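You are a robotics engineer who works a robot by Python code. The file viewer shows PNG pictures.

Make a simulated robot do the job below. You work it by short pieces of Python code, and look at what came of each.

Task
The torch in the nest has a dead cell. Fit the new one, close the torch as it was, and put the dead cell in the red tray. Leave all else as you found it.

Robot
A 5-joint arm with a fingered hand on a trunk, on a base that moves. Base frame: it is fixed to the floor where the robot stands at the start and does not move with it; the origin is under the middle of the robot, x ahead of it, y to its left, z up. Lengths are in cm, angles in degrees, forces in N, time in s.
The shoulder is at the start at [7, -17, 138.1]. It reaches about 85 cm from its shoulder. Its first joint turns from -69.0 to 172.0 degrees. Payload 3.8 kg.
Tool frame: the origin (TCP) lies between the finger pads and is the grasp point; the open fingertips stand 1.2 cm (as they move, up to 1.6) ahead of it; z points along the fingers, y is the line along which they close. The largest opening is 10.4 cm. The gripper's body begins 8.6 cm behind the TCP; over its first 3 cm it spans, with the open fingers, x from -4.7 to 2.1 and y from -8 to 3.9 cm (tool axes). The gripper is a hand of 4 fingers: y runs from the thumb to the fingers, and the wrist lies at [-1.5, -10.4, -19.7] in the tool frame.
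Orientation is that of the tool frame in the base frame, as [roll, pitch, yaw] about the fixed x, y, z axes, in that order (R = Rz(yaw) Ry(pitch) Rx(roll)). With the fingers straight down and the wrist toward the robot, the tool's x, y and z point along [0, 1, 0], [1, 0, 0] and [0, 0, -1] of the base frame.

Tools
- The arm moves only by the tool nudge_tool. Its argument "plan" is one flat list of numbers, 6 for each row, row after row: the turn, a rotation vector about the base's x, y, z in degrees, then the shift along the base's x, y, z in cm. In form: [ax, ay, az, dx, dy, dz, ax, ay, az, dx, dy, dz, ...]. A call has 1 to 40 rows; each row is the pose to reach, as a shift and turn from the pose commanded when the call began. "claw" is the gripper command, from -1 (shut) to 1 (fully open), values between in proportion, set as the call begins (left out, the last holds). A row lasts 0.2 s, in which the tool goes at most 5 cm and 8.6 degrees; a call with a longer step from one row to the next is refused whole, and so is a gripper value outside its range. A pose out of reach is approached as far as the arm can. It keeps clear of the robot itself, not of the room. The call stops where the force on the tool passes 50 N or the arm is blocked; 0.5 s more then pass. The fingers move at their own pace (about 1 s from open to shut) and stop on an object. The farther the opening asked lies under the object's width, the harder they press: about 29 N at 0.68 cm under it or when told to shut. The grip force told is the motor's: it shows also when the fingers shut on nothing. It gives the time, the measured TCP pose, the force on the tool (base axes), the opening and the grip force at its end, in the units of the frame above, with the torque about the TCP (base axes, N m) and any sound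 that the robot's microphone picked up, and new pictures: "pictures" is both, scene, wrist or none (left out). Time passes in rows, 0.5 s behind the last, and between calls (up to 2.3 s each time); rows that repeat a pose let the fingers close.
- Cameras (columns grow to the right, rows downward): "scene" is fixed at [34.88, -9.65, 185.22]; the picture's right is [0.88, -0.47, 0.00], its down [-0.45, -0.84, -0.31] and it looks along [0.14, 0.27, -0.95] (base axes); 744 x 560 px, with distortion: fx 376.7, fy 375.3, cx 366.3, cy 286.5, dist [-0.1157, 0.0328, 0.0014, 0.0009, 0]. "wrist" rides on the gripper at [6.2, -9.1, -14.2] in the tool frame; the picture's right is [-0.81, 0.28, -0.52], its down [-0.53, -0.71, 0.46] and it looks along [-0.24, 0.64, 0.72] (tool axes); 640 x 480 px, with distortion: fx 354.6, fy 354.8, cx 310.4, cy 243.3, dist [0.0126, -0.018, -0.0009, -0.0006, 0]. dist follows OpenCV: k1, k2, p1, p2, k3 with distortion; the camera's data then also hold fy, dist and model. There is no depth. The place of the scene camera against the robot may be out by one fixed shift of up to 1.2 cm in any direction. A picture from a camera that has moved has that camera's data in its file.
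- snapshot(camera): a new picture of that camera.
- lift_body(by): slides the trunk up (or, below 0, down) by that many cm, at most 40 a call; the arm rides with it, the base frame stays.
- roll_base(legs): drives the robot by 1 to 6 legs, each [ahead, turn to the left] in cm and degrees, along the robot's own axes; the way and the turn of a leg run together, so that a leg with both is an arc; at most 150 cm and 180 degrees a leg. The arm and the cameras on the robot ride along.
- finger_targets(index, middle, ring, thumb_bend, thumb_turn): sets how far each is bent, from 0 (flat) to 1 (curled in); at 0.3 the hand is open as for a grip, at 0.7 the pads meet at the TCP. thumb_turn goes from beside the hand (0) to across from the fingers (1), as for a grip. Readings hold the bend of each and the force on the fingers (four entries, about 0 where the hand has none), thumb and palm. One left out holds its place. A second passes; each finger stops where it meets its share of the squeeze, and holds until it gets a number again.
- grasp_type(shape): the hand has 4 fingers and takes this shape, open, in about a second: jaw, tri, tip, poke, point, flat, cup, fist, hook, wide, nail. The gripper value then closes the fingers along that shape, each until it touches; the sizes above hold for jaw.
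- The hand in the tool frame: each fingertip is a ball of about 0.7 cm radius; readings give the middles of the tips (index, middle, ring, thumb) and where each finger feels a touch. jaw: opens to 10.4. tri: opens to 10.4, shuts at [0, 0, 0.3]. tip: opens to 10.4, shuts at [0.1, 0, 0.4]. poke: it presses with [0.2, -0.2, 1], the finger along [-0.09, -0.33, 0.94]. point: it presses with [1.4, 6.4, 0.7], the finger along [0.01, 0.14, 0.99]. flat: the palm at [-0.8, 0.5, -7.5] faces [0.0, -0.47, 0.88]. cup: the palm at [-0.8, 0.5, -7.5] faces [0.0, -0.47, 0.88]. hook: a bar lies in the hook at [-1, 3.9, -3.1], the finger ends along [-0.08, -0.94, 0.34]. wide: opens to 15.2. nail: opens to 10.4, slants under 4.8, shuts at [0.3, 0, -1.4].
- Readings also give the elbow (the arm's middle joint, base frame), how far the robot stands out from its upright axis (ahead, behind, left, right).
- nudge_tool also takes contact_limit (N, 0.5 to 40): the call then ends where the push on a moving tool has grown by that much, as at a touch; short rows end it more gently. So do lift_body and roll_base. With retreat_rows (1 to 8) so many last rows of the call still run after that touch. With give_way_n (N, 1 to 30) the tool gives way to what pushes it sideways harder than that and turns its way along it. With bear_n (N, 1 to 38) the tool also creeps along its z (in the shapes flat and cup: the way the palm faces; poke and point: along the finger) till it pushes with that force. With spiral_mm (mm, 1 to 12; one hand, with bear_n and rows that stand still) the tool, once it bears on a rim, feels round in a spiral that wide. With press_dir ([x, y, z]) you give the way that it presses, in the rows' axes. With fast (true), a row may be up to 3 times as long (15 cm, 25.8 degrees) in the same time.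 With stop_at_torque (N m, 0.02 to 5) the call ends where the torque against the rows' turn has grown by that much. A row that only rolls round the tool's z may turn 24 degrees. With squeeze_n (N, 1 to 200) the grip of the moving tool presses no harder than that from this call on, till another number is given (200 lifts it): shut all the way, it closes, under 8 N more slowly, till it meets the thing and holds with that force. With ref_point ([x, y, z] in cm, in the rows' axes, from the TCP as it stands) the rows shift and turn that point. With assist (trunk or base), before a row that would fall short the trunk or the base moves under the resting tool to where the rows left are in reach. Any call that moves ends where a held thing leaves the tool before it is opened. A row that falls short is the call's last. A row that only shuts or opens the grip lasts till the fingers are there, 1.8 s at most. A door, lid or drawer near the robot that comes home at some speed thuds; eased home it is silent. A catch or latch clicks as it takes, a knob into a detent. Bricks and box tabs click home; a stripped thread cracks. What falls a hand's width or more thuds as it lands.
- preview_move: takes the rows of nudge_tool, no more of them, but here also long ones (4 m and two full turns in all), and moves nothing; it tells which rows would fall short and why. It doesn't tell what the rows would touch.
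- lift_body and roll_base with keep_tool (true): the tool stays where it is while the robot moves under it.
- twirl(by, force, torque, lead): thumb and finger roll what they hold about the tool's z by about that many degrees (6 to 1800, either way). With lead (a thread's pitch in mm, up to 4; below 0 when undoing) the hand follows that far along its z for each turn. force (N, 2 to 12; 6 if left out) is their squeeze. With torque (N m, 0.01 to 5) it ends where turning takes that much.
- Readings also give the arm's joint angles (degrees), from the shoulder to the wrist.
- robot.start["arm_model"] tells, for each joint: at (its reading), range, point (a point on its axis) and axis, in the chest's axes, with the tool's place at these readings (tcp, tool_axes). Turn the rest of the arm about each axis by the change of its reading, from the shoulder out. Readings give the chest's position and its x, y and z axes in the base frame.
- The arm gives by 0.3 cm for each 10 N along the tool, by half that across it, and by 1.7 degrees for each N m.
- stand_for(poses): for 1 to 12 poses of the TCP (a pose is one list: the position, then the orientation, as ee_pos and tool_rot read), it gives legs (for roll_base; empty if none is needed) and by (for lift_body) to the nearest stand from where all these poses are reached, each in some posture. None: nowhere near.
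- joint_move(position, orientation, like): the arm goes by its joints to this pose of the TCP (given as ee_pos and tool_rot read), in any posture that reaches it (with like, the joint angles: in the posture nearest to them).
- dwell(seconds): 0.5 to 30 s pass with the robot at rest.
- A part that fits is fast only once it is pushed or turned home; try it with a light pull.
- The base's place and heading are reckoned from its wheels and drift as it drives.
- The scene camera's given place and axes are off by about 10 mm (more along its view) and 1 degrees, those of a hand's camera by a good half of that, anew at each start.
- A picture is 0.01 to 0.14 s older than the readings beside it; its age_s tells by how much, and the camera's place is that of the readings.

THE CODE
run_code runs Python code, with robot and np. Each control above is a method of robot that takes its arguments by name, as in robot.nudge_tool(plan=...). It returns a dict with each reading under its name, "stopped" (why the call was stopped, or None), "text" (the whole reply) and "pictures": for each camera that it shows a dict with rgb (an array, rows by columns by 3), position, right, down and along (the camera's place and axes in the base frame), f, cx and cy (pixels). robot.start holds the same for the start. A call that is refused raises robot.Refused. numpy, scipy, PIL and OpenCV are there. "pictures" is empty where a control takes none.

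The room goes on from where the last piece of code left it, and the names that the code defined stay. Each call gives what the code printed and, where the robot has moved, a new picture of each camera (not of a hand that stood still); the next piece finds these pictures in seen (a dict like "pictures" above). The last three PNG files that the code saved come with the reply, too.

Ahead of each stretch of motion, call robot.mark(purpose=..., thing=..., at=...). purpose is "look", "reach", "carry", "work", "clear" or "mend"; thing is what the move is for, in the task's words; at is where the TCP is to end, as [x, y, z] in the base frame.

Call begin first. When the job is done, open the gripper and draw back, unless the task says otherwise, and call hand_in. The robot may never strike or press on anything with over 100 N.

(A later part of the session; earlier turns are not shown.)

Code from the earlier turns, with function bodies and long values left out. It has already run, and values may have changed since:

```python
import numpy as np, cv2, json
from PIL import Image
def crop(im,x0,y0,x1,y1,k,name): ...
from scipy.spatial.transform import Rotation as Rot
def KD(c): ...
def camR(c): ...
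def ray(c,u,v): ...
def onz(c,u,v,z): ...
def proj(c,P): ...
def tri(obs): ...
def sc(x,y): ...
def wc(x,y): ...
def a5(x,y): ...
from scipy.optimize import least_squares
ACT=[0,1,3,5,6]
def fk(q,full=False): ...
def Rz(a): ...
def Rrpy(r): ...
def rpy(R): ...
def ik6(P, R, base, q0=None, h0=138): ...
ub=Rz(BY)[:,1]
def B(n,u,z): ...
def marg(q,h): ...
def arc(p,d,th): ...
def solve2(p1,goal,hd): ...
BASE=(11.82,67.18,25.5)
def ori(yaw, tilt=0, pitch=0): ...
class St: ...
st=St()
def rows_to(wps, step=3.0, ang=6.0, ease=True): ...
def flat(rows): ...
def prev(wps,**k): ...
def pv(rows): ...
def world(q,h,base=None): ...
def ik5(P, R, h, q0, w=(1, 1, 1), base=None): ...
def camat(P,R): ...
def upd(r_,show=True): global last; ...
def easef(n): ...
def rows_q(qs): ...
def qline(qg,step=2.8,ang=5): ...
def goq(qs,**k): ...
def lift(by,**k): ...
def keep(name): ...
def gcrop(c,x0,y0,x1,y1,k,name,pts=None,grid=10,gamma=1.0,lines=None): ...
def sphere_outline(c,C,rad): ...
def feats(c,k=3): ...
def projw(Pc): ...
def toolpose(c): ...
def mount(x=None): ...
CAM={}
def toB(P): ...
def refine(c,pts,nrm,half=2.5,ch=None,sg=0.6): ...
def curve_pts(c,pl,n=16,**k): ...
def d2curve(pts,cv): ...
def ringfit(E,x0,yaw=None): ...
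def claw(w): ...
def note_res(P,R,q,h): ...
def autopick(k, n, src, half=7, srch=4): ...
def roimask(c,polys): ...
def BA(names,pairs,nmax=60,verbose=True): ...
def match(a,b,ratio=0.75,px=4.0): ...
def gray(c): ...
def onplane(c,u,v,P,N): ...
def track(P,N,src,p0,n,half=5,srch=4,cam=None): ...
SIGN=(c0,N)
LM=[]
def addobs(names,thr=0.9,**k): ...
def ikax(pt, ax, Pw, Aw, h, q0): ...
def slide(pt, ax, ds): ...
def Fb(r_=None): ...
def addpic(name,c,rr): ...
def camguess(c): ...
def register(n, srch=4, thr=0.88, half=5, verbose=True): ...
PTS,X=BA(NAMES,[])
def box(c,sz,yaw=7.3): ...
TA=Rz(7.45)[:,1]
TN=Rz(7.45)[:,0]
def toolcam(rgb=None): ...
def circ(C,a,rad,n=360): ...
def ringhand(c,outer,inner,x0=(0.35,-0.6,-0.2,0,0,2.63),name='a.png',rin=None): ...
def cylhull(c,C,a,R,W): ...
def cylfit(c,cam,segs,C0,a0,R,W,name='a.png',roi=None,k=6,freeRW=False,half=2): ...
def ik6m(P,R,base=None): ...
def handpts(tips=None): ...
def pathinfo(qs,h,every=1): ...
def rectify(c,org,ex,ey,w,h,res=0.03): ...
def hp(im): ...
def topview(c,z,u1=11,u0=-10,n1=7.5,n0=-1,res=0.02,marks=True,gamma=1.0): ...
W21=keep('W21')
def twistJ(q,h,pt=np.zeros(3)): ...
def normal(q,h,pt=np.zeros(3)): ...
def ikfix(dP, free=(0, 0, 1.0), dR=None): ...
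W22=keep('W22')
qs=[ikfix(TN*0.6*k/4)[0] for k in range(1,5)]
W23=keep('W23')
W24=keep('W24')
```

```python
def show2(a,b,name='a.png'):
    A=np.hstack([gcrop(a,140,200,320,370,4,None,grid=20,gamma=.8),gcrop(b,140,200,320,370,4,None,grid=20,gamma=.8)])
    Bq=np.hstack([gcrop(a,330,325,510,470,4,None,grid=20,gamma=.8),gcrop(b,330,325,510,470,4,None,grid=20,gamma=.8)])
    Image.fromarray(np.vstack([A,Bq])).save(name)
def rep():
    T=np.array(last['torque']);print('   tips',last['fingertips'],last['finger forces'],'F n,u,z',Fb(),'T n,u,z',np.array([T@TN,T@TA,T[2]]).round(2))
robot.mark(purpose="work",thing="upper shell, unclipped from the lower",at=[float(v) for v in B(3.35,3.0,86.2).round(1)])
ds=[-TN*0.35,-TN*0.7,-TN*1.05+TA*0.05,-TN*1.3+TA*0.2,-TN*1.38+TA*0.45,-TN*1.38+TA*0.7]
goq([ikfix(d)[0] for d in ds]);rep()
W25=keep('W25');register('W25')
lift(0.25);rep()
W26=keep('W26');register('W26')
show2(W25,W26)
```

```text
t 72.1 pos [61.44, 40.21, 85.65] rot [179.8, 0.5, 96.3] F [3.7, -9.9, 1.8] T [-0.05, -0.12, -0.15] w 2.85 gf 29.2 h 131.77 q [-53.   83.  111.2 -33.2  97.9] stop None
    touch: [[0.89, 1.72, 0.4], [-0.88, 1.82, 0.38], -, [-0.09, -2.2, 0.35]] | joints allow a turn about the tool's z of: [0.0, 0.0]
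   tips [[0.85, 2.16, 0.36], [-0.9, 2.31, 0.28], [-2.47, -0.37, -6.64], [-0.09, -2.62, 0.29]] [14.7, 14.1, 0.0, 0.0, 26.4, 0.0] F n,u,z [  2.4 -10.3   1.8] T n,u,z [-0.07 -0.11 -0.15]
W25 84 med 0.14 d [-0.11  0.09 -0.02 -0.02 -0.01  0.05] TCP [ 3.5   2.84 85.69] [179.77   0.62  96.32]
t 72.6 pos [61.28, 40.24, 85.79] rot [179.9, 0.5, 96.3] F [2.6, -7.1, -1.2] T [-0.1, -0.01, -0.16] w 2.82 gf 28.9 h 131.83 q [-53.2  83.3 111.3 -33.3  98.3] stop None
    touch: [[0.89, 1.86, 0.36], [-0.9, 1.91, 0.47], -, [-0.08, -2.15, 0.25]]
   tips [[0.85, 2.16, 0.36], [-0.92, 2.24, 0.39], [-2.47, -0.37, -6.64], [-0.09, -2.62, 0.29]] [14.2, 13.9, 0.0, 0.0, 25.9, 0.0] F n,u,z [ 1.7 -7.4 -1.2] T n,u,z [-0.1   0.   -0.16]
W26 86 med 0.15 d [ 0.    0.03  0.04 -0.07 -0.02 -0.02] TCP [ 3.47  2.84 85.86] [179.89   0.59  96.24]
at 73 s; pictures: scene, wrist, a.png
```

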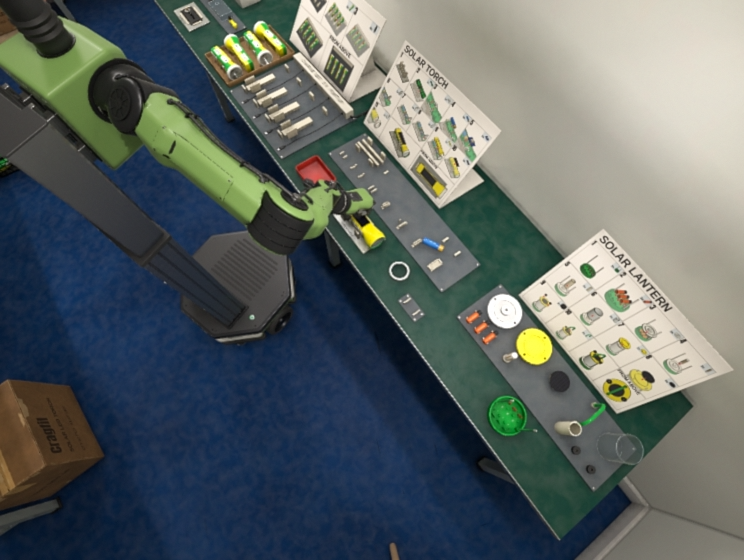

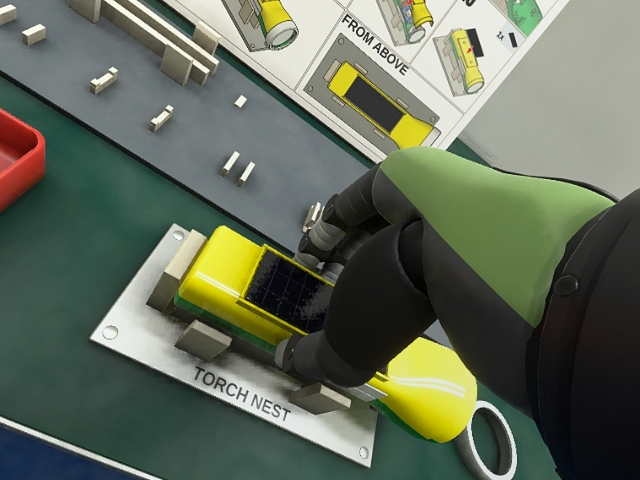

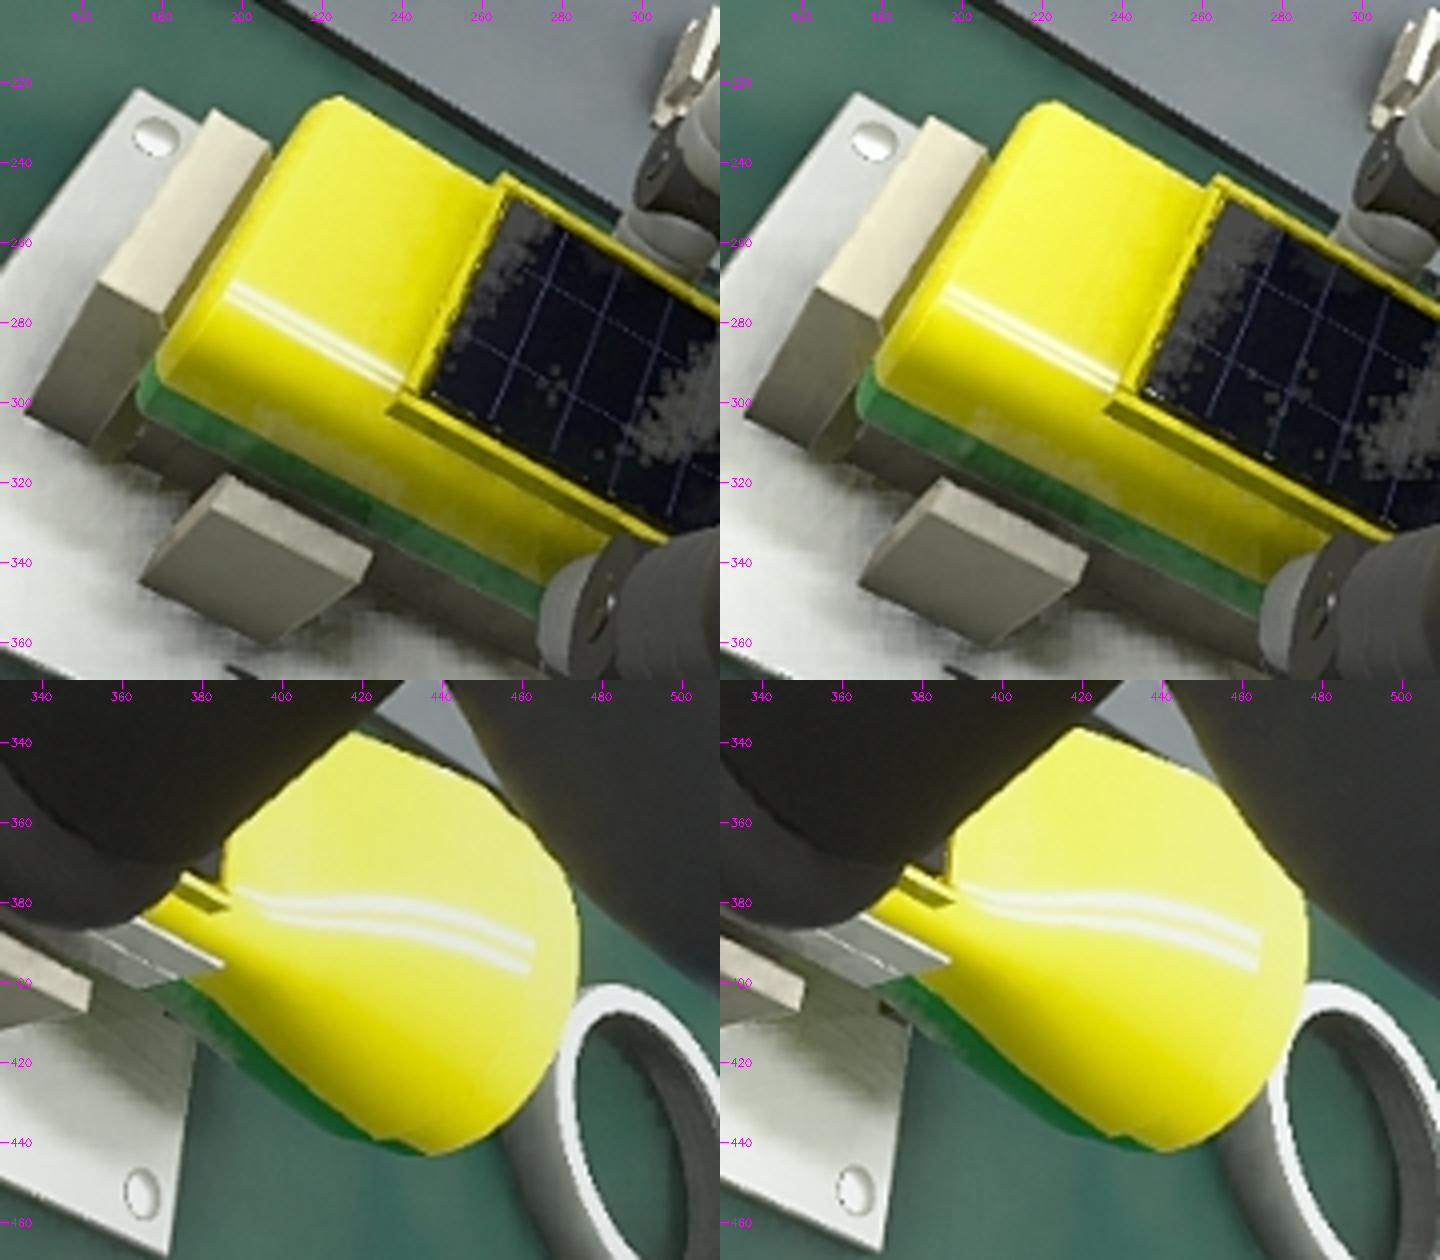

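```python
def oriT(be,tl=0,yaw=97.45): return Rot.from_rotvec(TA*tl,degrees=True).as_matrix()@ori(yaw,0,be)
for be in(-45,-40,-35,-30,30,35,40,45):
    for tl in(-8,0,8):
        R=oriT(be,tl);q,h,e=ik6m(B(3.25,3.3,84.55)-R@[0,-0.15,0.35],R)
        print(be,tl,q[ACT].round(),round(h,1),round(e,2),normal(q,h,np.array([0,0,.35])))
```

```text
-45 -8 [ -24.   72.  144. -106.   47.] 111.0 0.23 [-0.2  -1.53  1.    0.77  0.41  0.33]
-45 0 [ -18.   60.  139. -106.   31.] 114.0 0.0 [-0.16 -1.55  1.    0.92  0.44  0.32]
-45 8 [ -14.   52.  133. -105.   19.] 117.4 0.0 [-0.2  -1.67  1.    1.11  0.41  0.32]
-40 -8 [-31.  74. 141. -98.  56.] 114.3 0.0 [-0.06 -1.19  1.    0.65  0.46  0.21]
-40 0 [-23.  59. 135. -96.  37.] 118.3 0.0 [ 0.01 -1.19  1.    0.83  0.53  0.21]
-40 8 [-18.  49. 127. -96.  24.] 122.5 0.0 [-0.03 -1.36  1.    1.05  0.51  0.23]
-35 -8 [-38.  78. 138. -90.  67.] 117.3 0.0 [ 0.05 -0.89  1.    0.54  0.52  0.1 ]
-35 0 [-27.  58. 130. -87.  41.] 122.3 0.0 [ 0.2  -0.95  1.    0.78  0.66  0.13]
-35 8 [-20.  46. 120. -86.  26.] 127.6 0.0 [ 0.14 -1.2   1.    1.07  0.64  0.2 ]
-30 -8 [-49.  90. 135. -82.  86.] 119.8 0.0 [-0.62 -1.43  1.    0.56 -0.01  0.44]
-30 0 [-29.  55. 125. -78.  44.] 126.2 0.0 [ 0.43 -0.79  1.    0.78  0.86  0.1 ]
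-30 8 [-21.  42. 112. -75.  27.] 132.9 0.0 [ 0.31 -1.15  1.    1.17  0.81  0.22]
30 -8 [-43.  63.  85.  16.  93.] 133.8 0.0 [-0.82 -0.08  1.   -0.14 -0.29 -0.3 ]
30 0 [-48.  73.  89.  13. 106.] 131.7 0.0 [-0.76 -0.11  1.   -0.12 -0.22 -0.2 ]
30 8 [-54.  83.  90.  13. 118.] 130.3 0.0 [-0.69 -0.1   1.   -0.14 -0.14 -0.14]
35 -8 [-42.  63.  82.  23.  97.] 132.8 0.0 [-0.79 -0.02  1.   -0.17 -0.24 -0.33]
35 0 [-47.  72.  86.  19. 108.] 131.0 0.0 [-0.76 -0.05  1.   -0.16 -0.2  -0.24]
35 8 [-52.  81.  87.  19. 119.] 129.6 0.0 [-0.71 -0.05  1.   -0.18 -0.15 -0.18]
40 -8 [-41.  63.  79.  29. 100.] 131.7 0.0 [-0.77  0.04  1.   -0.19 -0.2  -0.35]
40 0 [-46.  71.  83.  26. 110.] 130.1 0.0 [-0.75  0.01  1.   -0.19 -0.18 -0.28]
40 8 [-51.  79.  84.  25. 121.] 128.8 0.0 [-0.73  0.01  1.   -0.21 -0.15 -0.22]
45 -8 [-40.  63.  76.  36. 103.] 130.4 0.0 [-0.75  0.09  1.   -0.21 -0.17 -0.38]
45 0 [-45.  70.  80.  32. 113.] 129.1 0.0 [-0.75  0.06  1.   -0.22 -0.16 -0.31]
45 8 [-49.  78.  82.  31. 123.] 127.9 0.0 [-0.74  0.06  1.   -0.23 -0.14 -0.26]
at 73 s; pictures: none, as the robot has not moved
```

```python
Rp=oriT(27,-3,97.0)
Pp=B(3.25,4.15,84.55)-Rp@[0,-0.15,0.3]
qp,hp_,e=ik6(Pp,Rp,BASE,[-48,73,0,89,0,13,106],131);print(qp,hp_,e,normal(qp,hp_,np.array([-1.1,0,.3])))
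for t in([0.6,2.3,0.42],[-2.8,2.3,0.1],[0,-2.7,0.3]): print(toB(Pp+Rp@t))
robot.mark(purpose="reach",thing="both shells at the seam, to prise them apart",at=[float(v) for v in Pp.round(1)])
goq([ikfix(-TA*d)[0] for d in(0.3,0.6)],claw=claw(7.5))
hup=hp_+3.6
lift(hup-st.h)
pathinfo(qline(qp,ang=4),st.h)
```

```text
[-46.42  69.22   0.    91.73   0.     6.99  99.59] 132.677322773017 6.032664606149797e-13 [-0.81 -0.19  1.   -0.07 -0.28 -0.18]
[ 5.69  4.74 84.84]
[ 5.75  1.56 83.59]
[ 0.7   4.15 84.42]
t 74.0 pos [61.36, 40.07, 85.59] rot [-179.9, 0.2, 96.7] F [-0.5, 0.1, -0.2] T [-0.02, 0.0, 0.0] w 7.26 gf 0.0 h 131.87 q [-53.2  82.9 110.3 -31.7  97.9] stop None
    joints allow a turn about the tool's z of: [0.0, 0.0]
t 75.2 pos [61.15, 40.07, 90.01] rot [-179.9, 0.1, 96.7] F [0.1, 0.5, -0.1] T [0.03, -0.01, -0.02] w 7.29 gf 0.1 h 136.31 q [-53.2  82.8 110.3 -31.7  97.8] stop None
tcp [ 3.5  2.9 89.8] cam [ -5.6   8.6 104.2] body zmin 98.2 tips zmin 89.3 elbow [-22. -11. 131.]
tcp [ 3.6  3.1 89.4] cam [ -5.5   7.8 104.1] body zmin 97.4 tips zmin 88.9 elbow [-23. -11. 130.]
tcp [ 3.8  3.3 89. ] cam [ -5.5   6.7 104. ] body zmin 96.4 tips zmin 88.5 elbow [-24. -11. 129.]
tcp [ 3.8  3.5 88.7] cam [ -5.6   5.6 103.8] body zmin 95.5 tips zmin 88.2 elbow [-25. -11. 128.]
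tcp [ 3.7  3.7 88.5] cam [ -5.9   4.5 103.7] body zmin 94.6 tips zmin 88.0 elbow [-25. -11. 127.]
tcp [ 3.5  3.9 88.5] cam [ -6.3   3.6 103.5] body zmin 94.0 tips zmin 87.9 elbow [-26. -11. 126.]
tcp [ 3.4  4.  88.5] cam [ -6.5   3.1 103.4] body zmin 93.6 tips zmin 88.0 elbow [-27. -10. 126.]
at 75 s; pictures: scene, wrist
```

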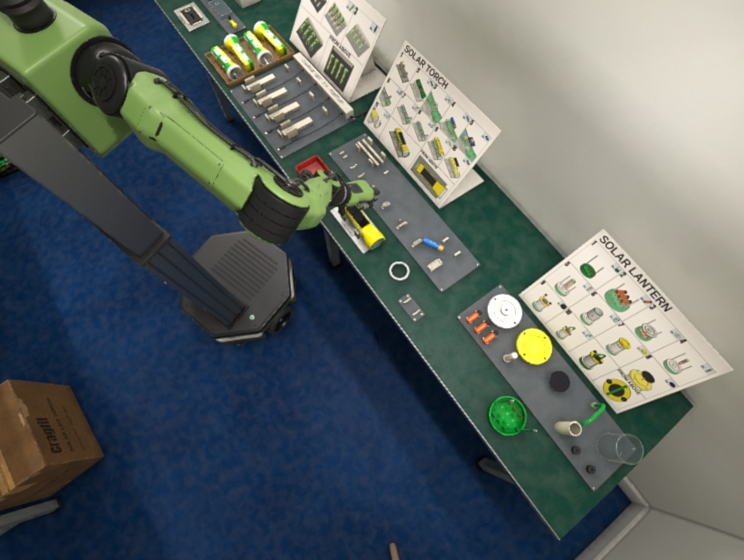

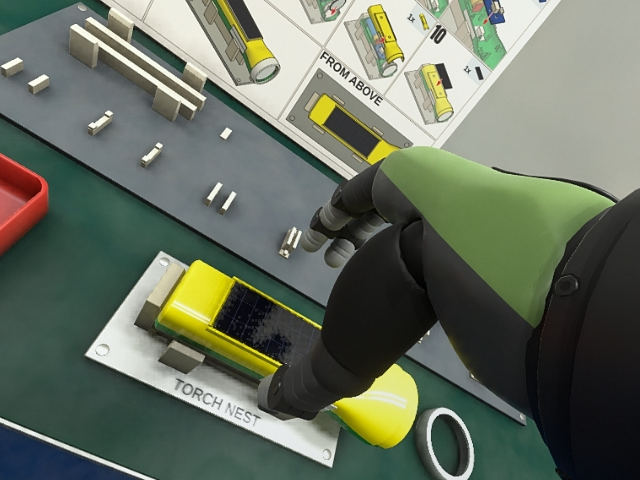

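```python
Rp=oriT(27,-4.5,97.0)
Pp=B(3.25,4.15,84.87)-Rp@[0,-0.15,0.3]
qp,hp_,e=ik6(Pp,Rp,BASE,qp,131);print(qp,hp_,e)
upd(robot.grasp_type(shape='jaw'))
goq(qline(qp,ang=4),claw=claw(5.6));rep()
W27=keep('W27');c=register('W27')
for t in last['fingertips']: print(toB(c['P']+c['R']@t))
Image.fromarray(topview(c,86.4,n1=7,n0=-1,gamma=.7)).save('b.png')
```

```text
[-45.26  67.05   0.    90.9    0.     7.61  97.06] 133.42631222201672 4.318752959643559e-11
t 76.1 pos [61.13, 40.11, 90.03] rot [-179.9, 0.1, 96.8] F [-0.3, 0.6, -0.5] T [0.02, -0.01, 0.02] w 9.57 gf 0.2 h 136.32 q [-53.2  82.9 110.4 -31.7  97.9] stop None
t 78.3 pos [61.03, 41.23, 88.02] rot [174.9, -26.8, 99.3] F [-0.5, -0.6, -0.1] T [-0.03, 0.04, -0.02] w 5.58 gf 0.1 h 136.41 q [-45.3  67.   90.9   7.6  97. ] stop None
    joints allow a turn about the tool's z of: [0.0, 0.0]
   tips [[0.59, 3.55, 0.44], [-1.15, 3.5, 0.41], [-2.71, 3.47, -0.04], [-0.04, -3.44, 0.37]] [0.0, 0.0, 0.0, 0.1, 0.1, 0.0] F n,u,z [-0.6 -0.5 -0.1] T n,u,z [-0.02  0.04 -0.02]
W27 84 med 0.10 d [-0.05  0.02 -0.02 -0.07 -0.   -0.04] TCP [ 3.33  3.87 88.01] [175.02 -26.8   99.22]
[ 6.88  4.59 88.16]
[ 6.88  3.03 87.4 ]
[ 6.88  1.43 87.09]
[-0.08  4.   87.4 ]
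at 78 s; pictures: scene, wrist, b.png
```

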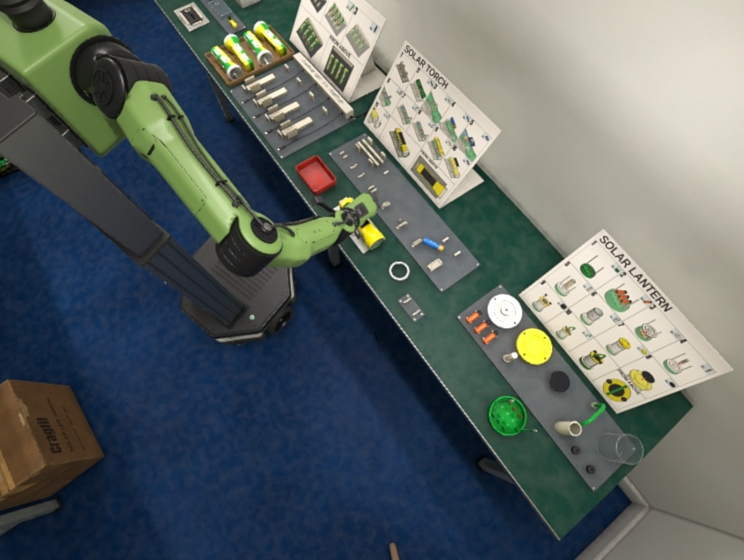

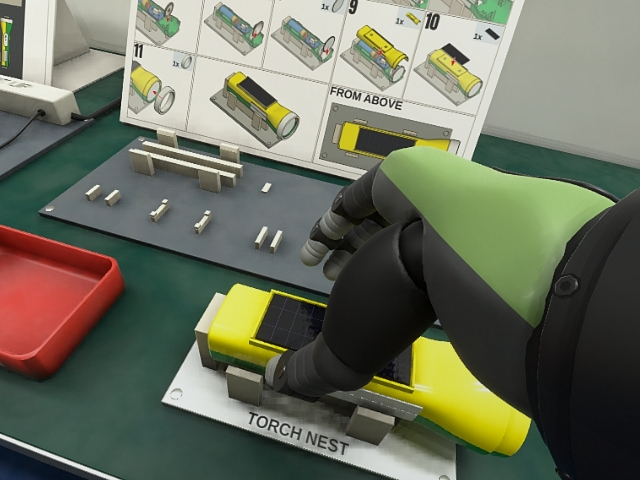

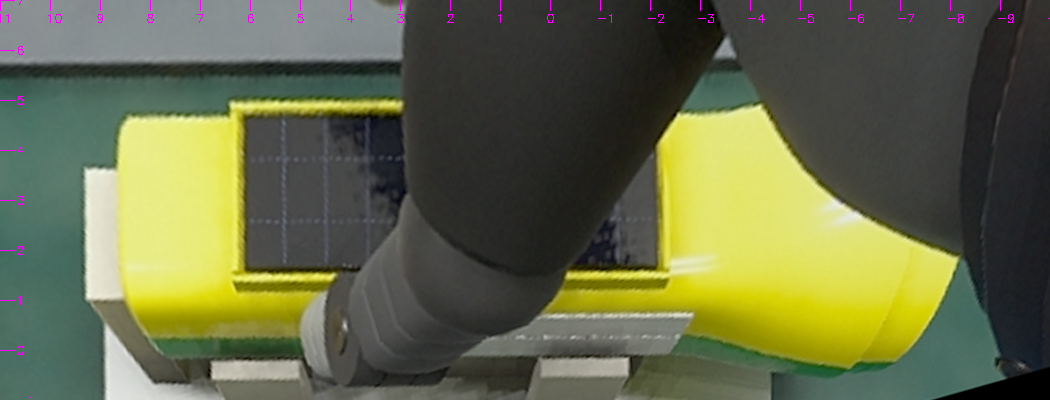

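```python
lift(-2.98)
upd(robot.finger_targets(index=0.7,ring=0.7,thumb_bend=0.7));rep();print(last['bend'])
W28=keep('W28');c=register('W28')
for t in last['fingertips']: print(toB(c['P']+c['R']@t))
```

```text
t 79.3 pos [60.88, 41.41, 85.19] rot [174.9, -26.8, 99.3] F [0.2, -1.2, 1.4] T [0.02, 0.0, 0.04] w 5.58 gf 0.1 h 133.39 q [-45.4  67.2  91.    7.5  97.2] stop None
t 80.6 pos [60.86, 41.19, 85.17] rot [175.0, -26.9, 99.5] F [-7.7, -3.0, 7.4] T [0.01, 0.02, 0.0] w 3.57 gf 17.7 h 133.28 q [-45.5  67.3  90.8   7.8  97.2] stop None
    mean force: [-4.53, -2.53, 3.92] | touch: [[0.84, 2.21, 0.69], -, [-3.05, 2.0, 0.31], [0.04, -1.88, 0.6]]
   tips [[0.78, 2.52, 0.71], [-1.15, 3.5, 0.41], [-2.96, 2.55, 0.36], [0.04, -2.35, 0.58]] [6.6, 0.1, 7.7, 0.0, 20.9, 0.0] F n,u,z [-4.8 -1.9  3.9] T n,u,z [0.01 0.02 0.  ]
[0.52, 0.48, 0.55, 0.68, 1.0]
W28 86 med 0.11 d [-0.04  0.02 -0.01 -0.03  0.06 -0.08] TCP [ 3.13  3.79 85.16] [175.11 -26.83  99.31]
[ 5.66  4.81 85.07]
[ 6.69  2.96 84.54]
[ 5.8   1.32 83.7 ]
[ 0.82  4.08 84.48]
at 81 s; pictures: scene, wrist
```

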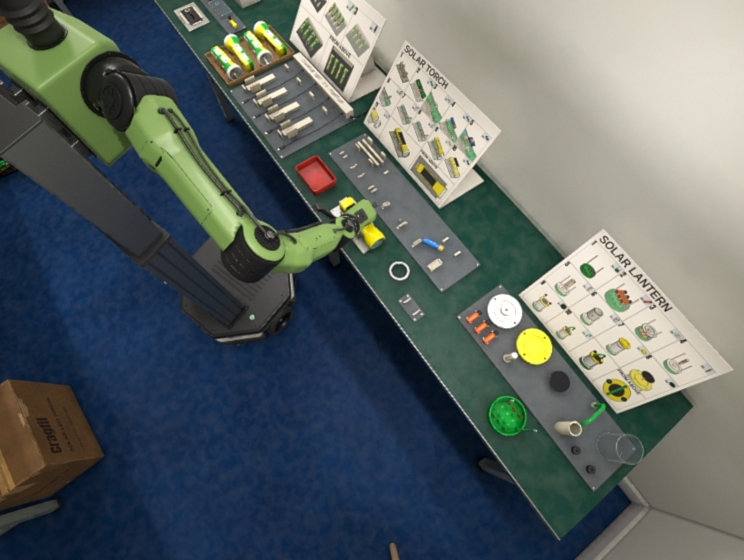

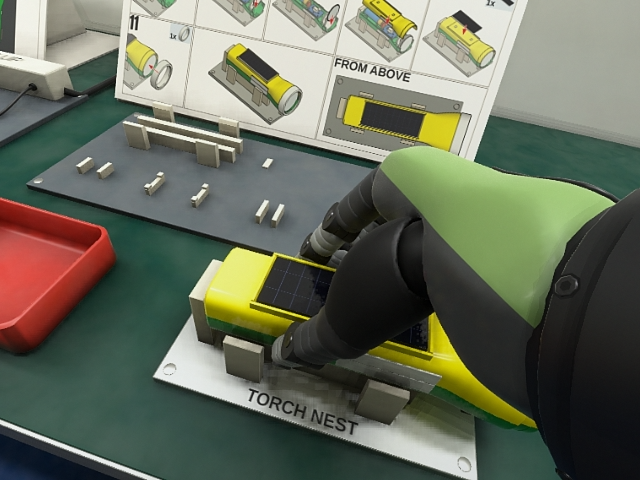

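```python
upd(robot.finger_targets(index=0.8,ring=0.8));rep();print(last['bend'])
def iktw(pt,dP,dR):
    # turn by dR about the tool point pt and shift it by dP; what the joints can't do goes into height
    p0,R0_=world(st.q,st.h);Rg=Rot.from_rotvec(dR,degrees=True).as_matrix()@R0_
    return ikfix(R0_@pt+dP-Rg@pt,dR=dR)
for dn in(0,-0.2,-0.35): print(dn,iktw(np.array([-1.1,0,.5]),TN*dn,TN*6)[1])
```

```text
t 81.5 pos [60.67, 41.36, 85.15] rot [175.3, -27.1, 99.2] F [-9.1, -0.3, 7.1] T [0.01, 0.24, -0.07] w 3.66 gf 17.3 h 133.27 q [-45.7  67.4  91.1   7.6  97.6] stop None
    mean force: [-7.8, -1.85, 6.72] | touch: [[0.62, 2.18, 0.69], -, [-2.98, 2.14, 0.26], [-0.37, -1.89, 0.6]]
   tips [[0.6, 2.62, 0.67], [-1.15, 3.5, 0.41], [-3.01, 2.48, 0.27], [-0.4, -2.34, 0.53]] [3.7, 0.0, 9.6, 0.1, 21.4, 0.0] F n,u,z [-8.  -0.8  6.7] T n,u,z [ 0.04  0.24 -0.07]
[0.52, 0.48, 0.55, 0.69, 1.0]
0 0.5936246070489073
-0.2 0.43754919470055065
-0.35 0.3212088730188906
at 82 s; pictures: scene, wrist
```

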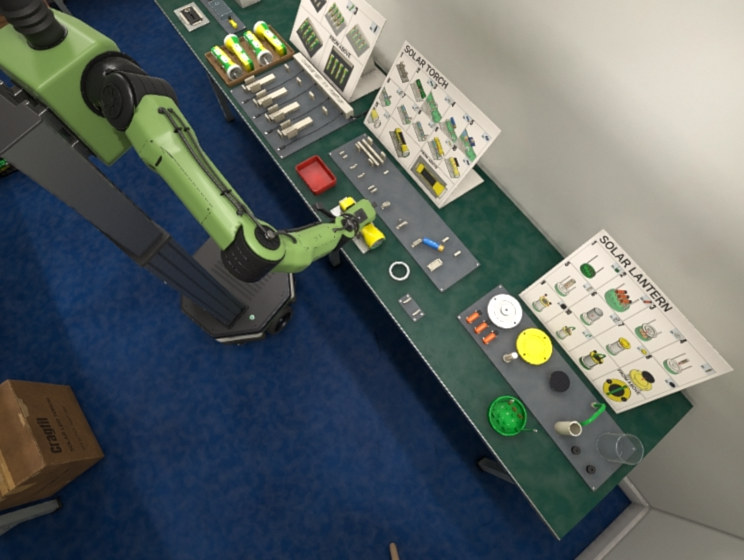

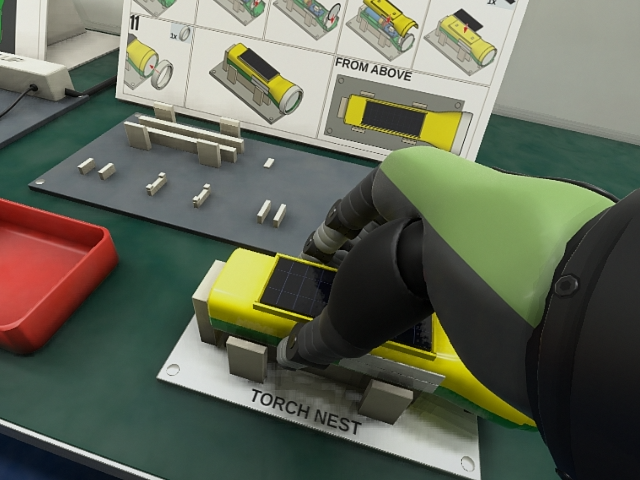

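```python
robot.mark(purpose="work",thing="upper shell, prised from the lower",at=[float(v) for v in (st.P-TN*0.6+[0,0,0.3]).round(1)])
pt=np.array([-1.1,0,.5])
qs=[iktw(pt,-TN*a,TN*b)[0] for a,b in[(0.2,0.7),(0.4,1.6),(0.55,2.8),(0.6,4.2),(0.6,5.6),(0.6,7.0)]]
goq(qs);rep()
W29=keep('W29');c=register('W29')
Image.fromarray(np.hstack([gcrop(W28,180,230,340,400,4,None,grid=20,gamma=.8),gcrop(W29,180,230,340,400,4,None,grid=20,gamma=.8)])).save('a.png')
```

```text
t 83.1 pos [60.49, 41.14, 85.38] rot [174.6, -33.8, 99.7] F [-2.2, 1.1, 1.0] T [-0.13, 0.03, -0.08] w 3.66 gf 17.9 h 133.36 q [-44.6  65.3  86.1  17.2  99.9] stop None
    touch: [[0.6, 2.5, 0.53], -, [-3.0, 2.41, 0.37], [-0.39, -1.48, 0.61]] | joints allow a turn about the tool's z of: [0.0, 0.0]
   tips [[0.52, 2.97, 0.73], [-1.15, 3.5, 0.41], [-3.12, 2.76, 0.34], [-0.48, -2.01, 0.56]] [5.2, 0.1, 11.8, 0.0, 19.2, 0.1] F n,u,z [-2.   1.4  1. ] T n,u,z [-0.13  0.05 -0.08]
W29 89 med 0.12 d [-0.05 -0.09  0.   -0.04 -0.04 -0.08] TCP [ 2.76  3.77 85.35] [174.64 -33.73  99.49]
at 83 s; pictures: scene, wrist, a.png
```

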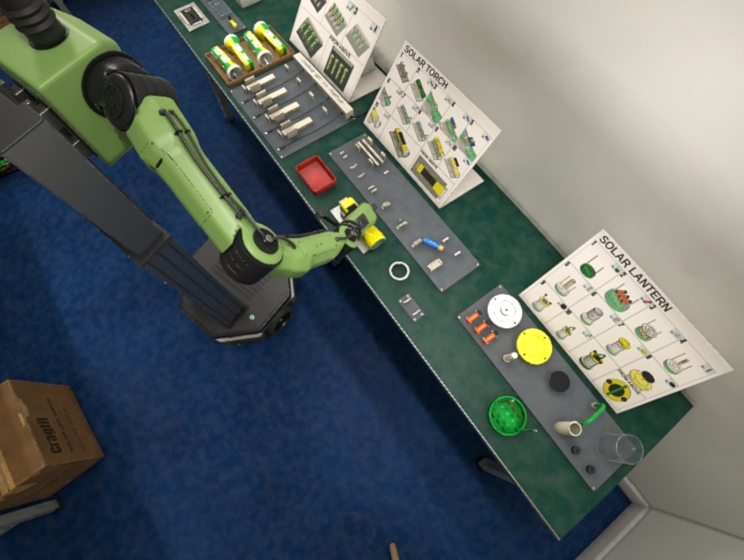

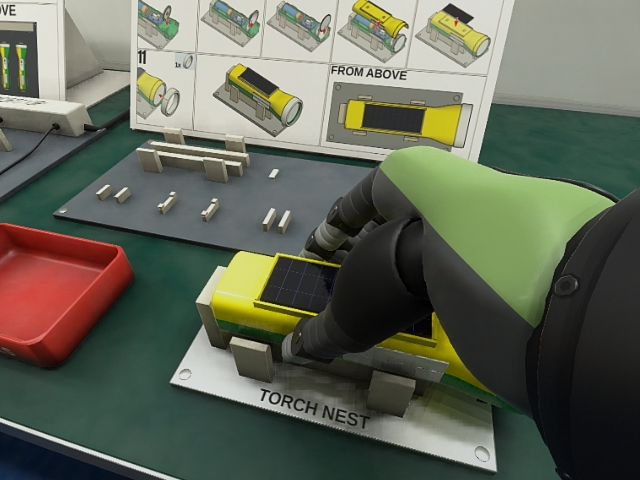

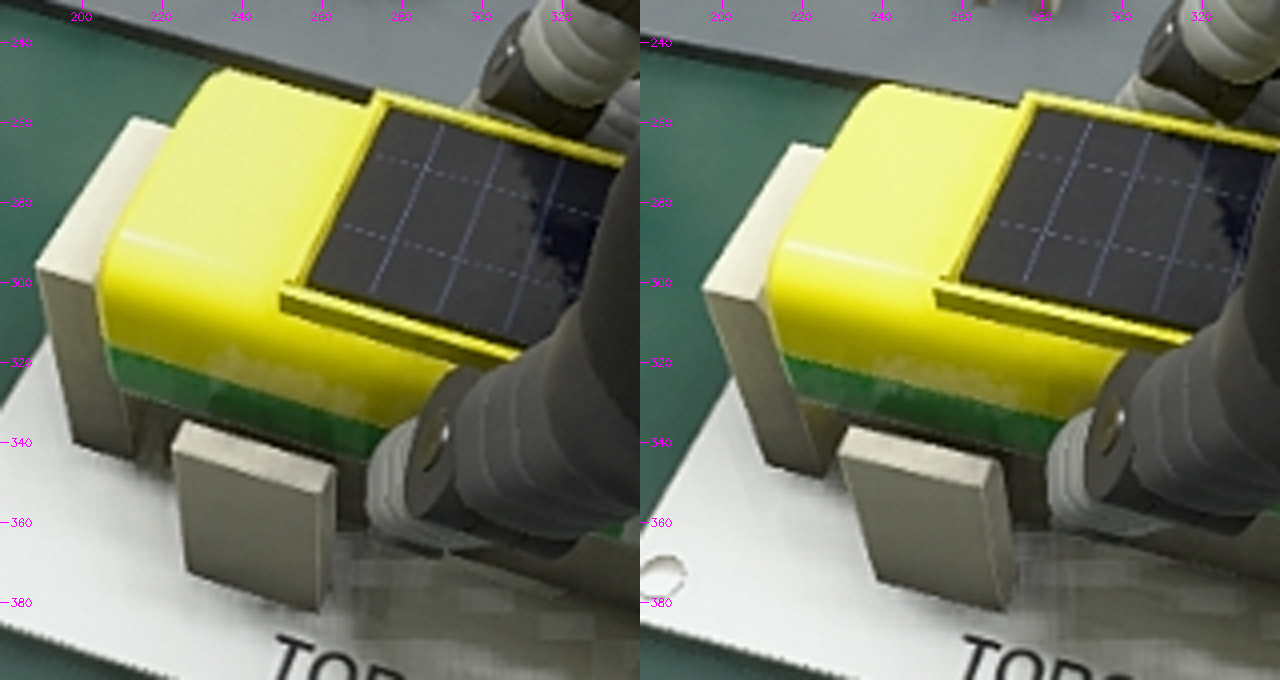

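```python
upd(robot.finger_targets(index=0.9));rep();print(last['bend'])
print(normal(st.q,st.h,pt))
c=CAM['W29']
for t in last['fingertips']: print(toB(c['P']+c['R']@t))
```

```text
t 84.4 pos [60.51, 41.13, 85.36] rot [174.7, -33.8, 99.3] F [-1.9, 1.0, 3.6] T [-0.1, 0.04, -0.18] w 3.87 gf 18.1 h 133.37 q [-44.5  65.2  86.1  17.1 100.1] stop None
    mean force: [-0.08, 0.86, 1.34] | touch: [[0.59, 2.3, 0.55], -, [-3.02, 2.26, 0.33], [-1.38, -1.68, 0.52]]
   tips [[0.61, 2.66, 0.66], [-1.15, 3.5, 0.41], [-2.99, 2.75, 0.28], [-1.53, -2.21, 0.42]] [6.5, 0.0, 10.8, 0.0, 19.3, 0.1] F n,u,z [0.  0.9 1.3] T n,u,z [-0.09  0.05 -0.18]
[0.53, 0.48, 0.53, 0.67, 1.0]
[-0.77 -0.09  1.   -0.13 -0.26 -0.27]
[ 5.44  4.62 85.35]
[ 6.32  3.01 84.64]
[ 5.63  1.42 83.67]
[ 0.64  2.75 83.98]
at 84 s; pictures: scene, wrist
```

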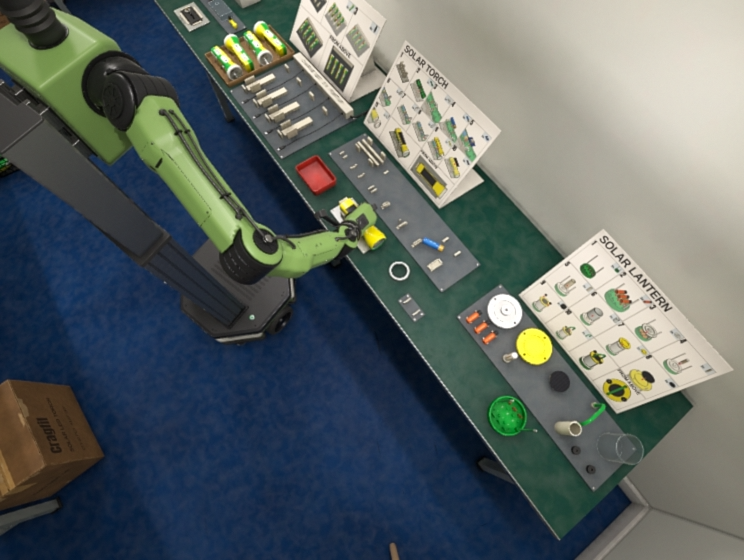

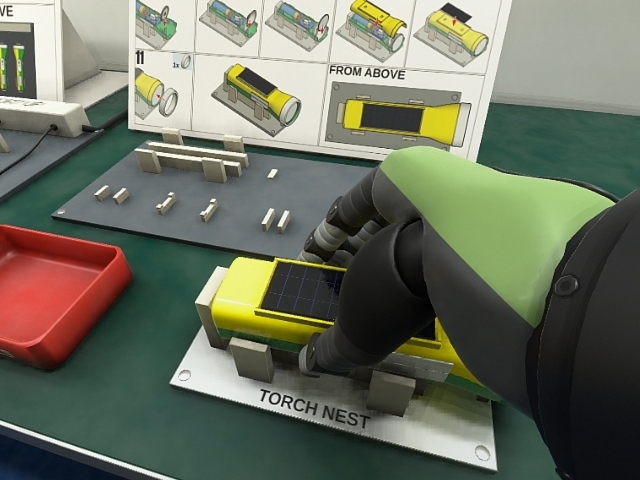

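```python
c0,N=SIGN;N=N/np.linalg.norm(N)
sp=np.array([PTS['L%d'%i] for i,l in enumerate(LM) if l['N'][2]!=1 and 'L%d'%i in PTS])
for it in range(4):
    c0=sp.mean(0);N=np.linalg.svd(sp-c0)[2][2];d=np.abs((sp-c0)@N);sp=sp[d<max(0.12,np.percentile(d,85))]
ex=np.cross([0,0,1.],N);ex/=np.linalg.norm(ex)
if ex@ub>0: ex=-ex
ey=np.cross(N,ex)
if ey[2]>0: ey=-ey
P9=onplane(CAM['W3'],305,112,c0,N)
ims=[rectify(CAM[n],P9-ex*4.5-ey*4.5,ex,ey,17,9,0.016) for n in('W3','W16','W27')]
Image.fromarray(np.vstack(ims[:2])).save('a.png');Image.fromarray(ims[2]).save('b.png')
P2=onplane(CAM['W2'],425,130,c0,N)
Image.fromarray(np.vstack([rectify(CAM['W1'],P2-ex*5-ey*4.5,ex,ey,10,9,0.016),rectify(CAM['W3'],onplane(CAM['W3'],330,62,c0,N)-ex*5-ey*4.5,ex,ey,10,9,0.016)])).save('c.png')
```

```text
at 84 s; pictures: a.png, b.png, c.png
```

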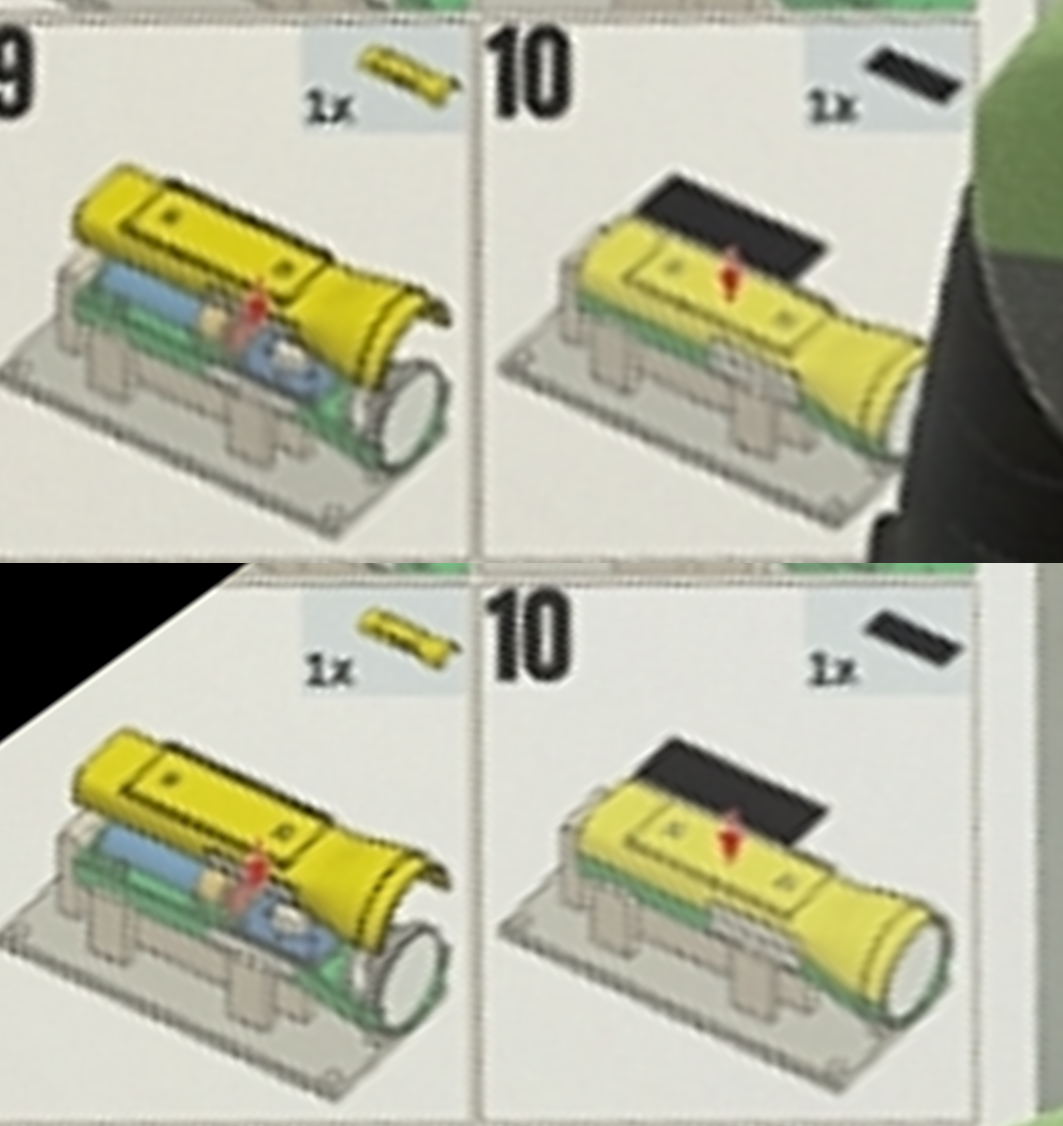

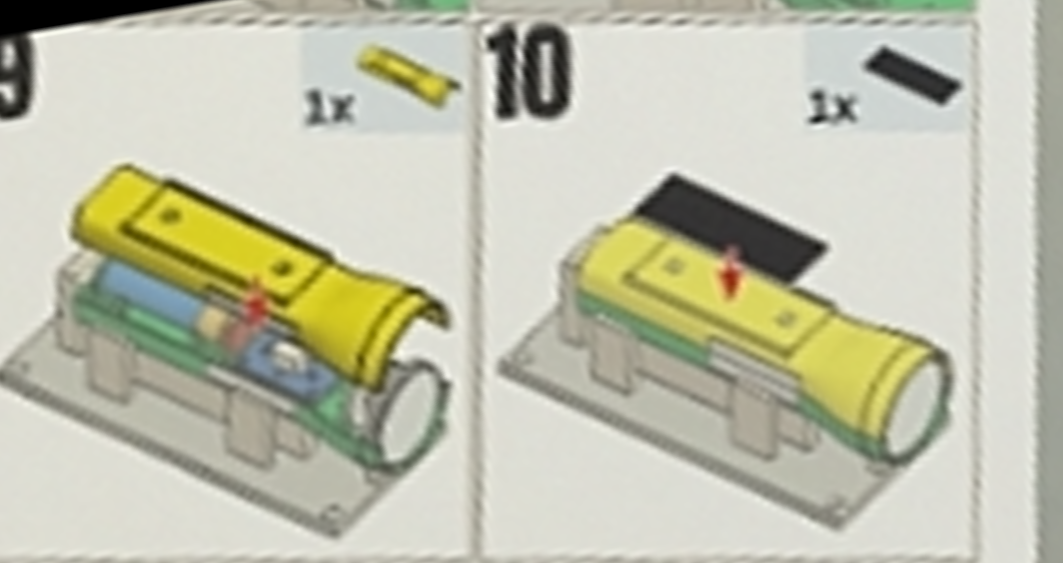

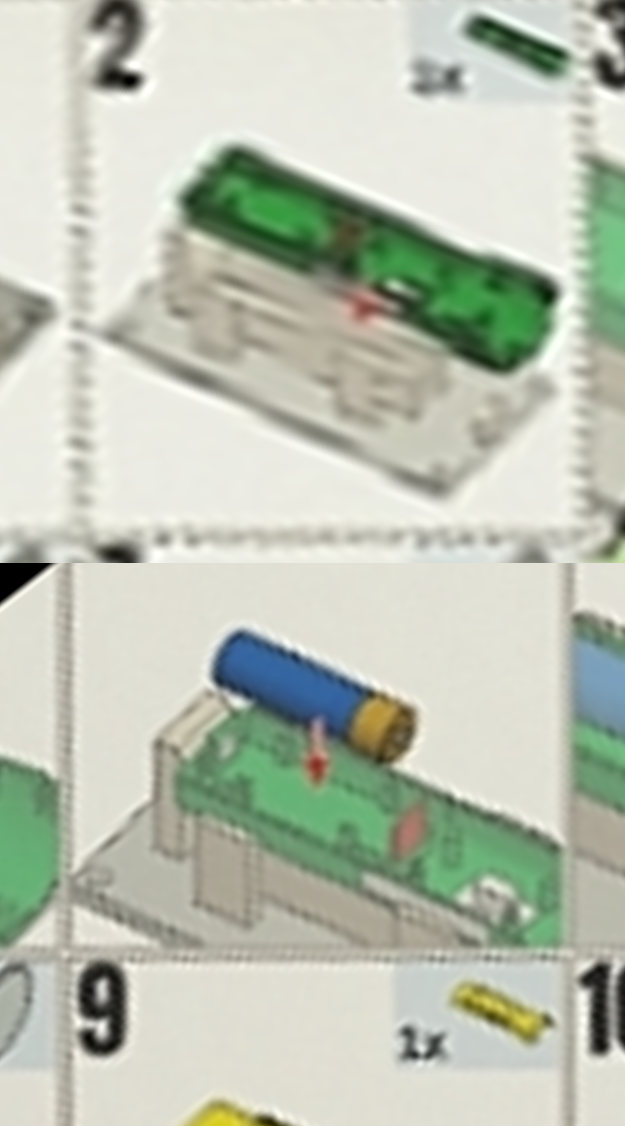

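```python
robot.mark(purpose="mend",thing="both shells at the seam, gripped anew",at=[float(v) for v in Pp.round(1)])
Pq=B(3.35,4.0,85.03)
q2,e,w=ik5(Pq,oriT(27,-4.5,97.0),st.h,qp,w=(0.3,1,1));print(q2,e,w)
qs=[st.q,st.q]+qline(q2,ang=2.5)
goq(qs,claw=claw(5.3));rep()
W30=keep('W30');c=register('W30')
for t in last['fingertips']: print(toB(c['P']+c['R']@t))
Image.fromarray(topview(c,86.4,n1=7,n0=-1,gamma=.7)).save('b.png')
```

```text
[-45.19  66.84   0.    90.82   0.     7.65  96.86] 1.3066517604377016e-05 [-0.1 -0.   0. ]
t 87.6 pos [60.97, 41.12, 85.03] rot [174.7, -27.0, 99.7] F [-0.2, 0.2, -0.8] T [0.03, 0.03, 0.03] w 5.46 gf 0.0 h 133.37 q [-45.2  66.9  90.6   8.1  96.7] stop None
    joints allow a turn about the tool's z of: [0.0, 0.0]
   tips [[0.58, 3.47, 0.42], [-1.03, 3.31, 0.44], [-2.74, 3.36, 0.03], [-0.09, -3.48, 0.32]] [0.1, 0.1, 0.0, 0.0, 0.0, 0.1] F n,u,z [-0.2  0.2 -0.8] T n,u,z [0.03 0.03 0.03]
W30 89 med 0.12 d [-0.02  0.08 -0.02 -0.14  0.09 -0.15] TCP [ 3.32  3.83 84.99] [174.89 -26.88  99.41]
[ 6.79  4.54 85.15]
[ 6.69  3.11 84.39]
[ 6.78  1.4  83.99]
[-0.12  3.89 84.39]
at 88 s; pictures: scene, wrist, b.png
```

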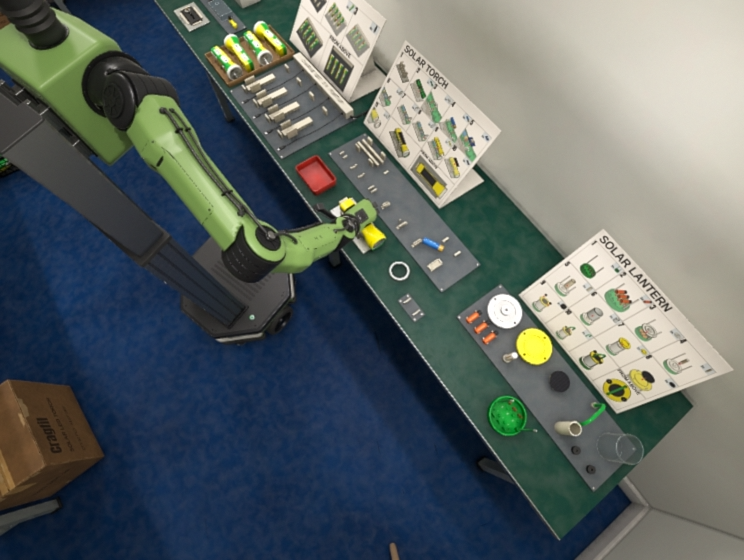

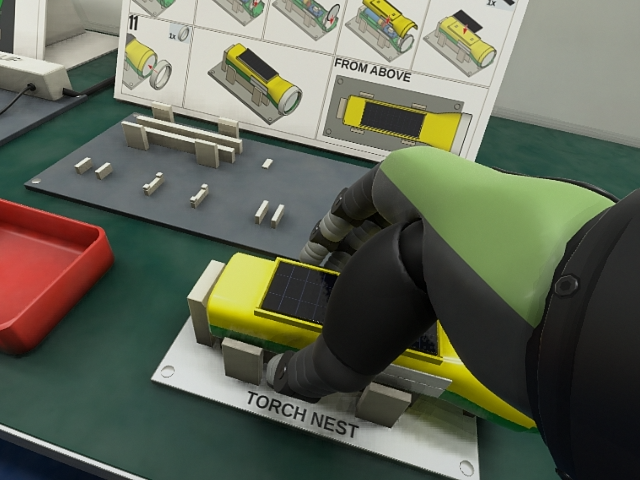

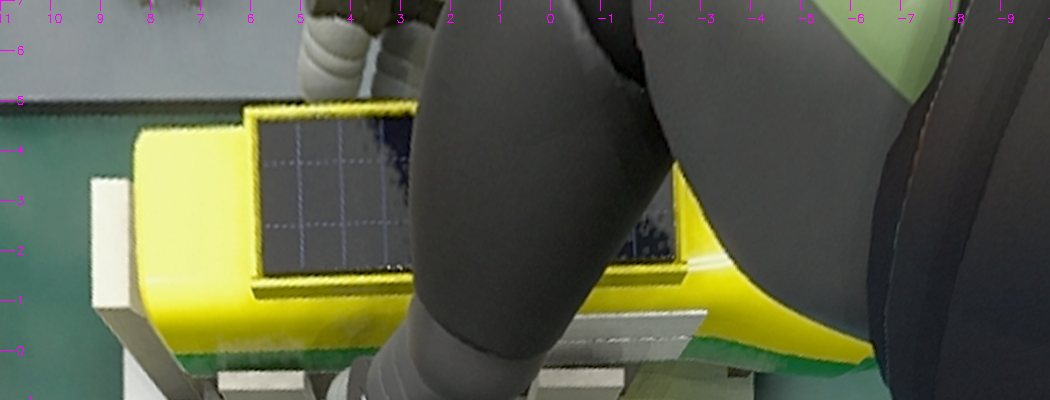

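```python
upd(robot.nudge_tool(plan=[0]*6,claw=-1,squeeze_n=200));rep()
W31=keep('W31');c=register('W31')
for t in last['fingertips']: print(toB(c['P']+c['R']@t))
pt=np.array([-0.6,0,.35])
for dn,du,rn in[(-0.9,0.8,9),(-0.9,0.8,11),(-1.0,0.4,10)]: print(iktw(pt,TN*dn+TA*du,TN*rn)[1])
```

```text
t 89.1 pos [60.96, 41.14, 85.04] rot [174.7, -27.1, 99.7] F [-0.2, -0.2, -0.3] T [0.01, -0.02, 0.08] w 3.19 gf 29.0 h 133.37 q [-45.2  66.8  90.5   8.3  96.7] stop None
    mean force: [-0.1, 0.09, 0.06] | touch: [[0.61, 1.86, 0.38], [-1.12, 1.89, 0.23], [-2.73, 1.79, -0.13], [0.16, -2.19, 0.33]] | joints allow a turn about the tool's z of: [0.0, 0.0]
   tips [[0.49, 2.26, 0.41], [-1.03, 2.38, 0.31], [-2.84, 2.24, 0.01], [0.11, -2.65, 0.35]] [15.8, 7.1, 4.0, 0.1, 27.1, 0.0] F n,u,z [-0.1  0.1  0.1] T n,u,z [ 0.01 -0.02  0.08]
W31 89 med 0.14 d [-0.07  0.02 -0.02 -0.08 -0.04 -0.07] TCP [ 3.34  3.83 84.98] [174.7  -26.98  99.59]
[ 5.6   4.46 85.02]
[ 5.78  3.06 84.43]
[ 5.69  1.31 83.87]
[ 0.72  4.08 84.5 ]
0.44565151657063734
0.742217011103183
0.48731161596531214
at 89 s; pictures: scene, wrist
```

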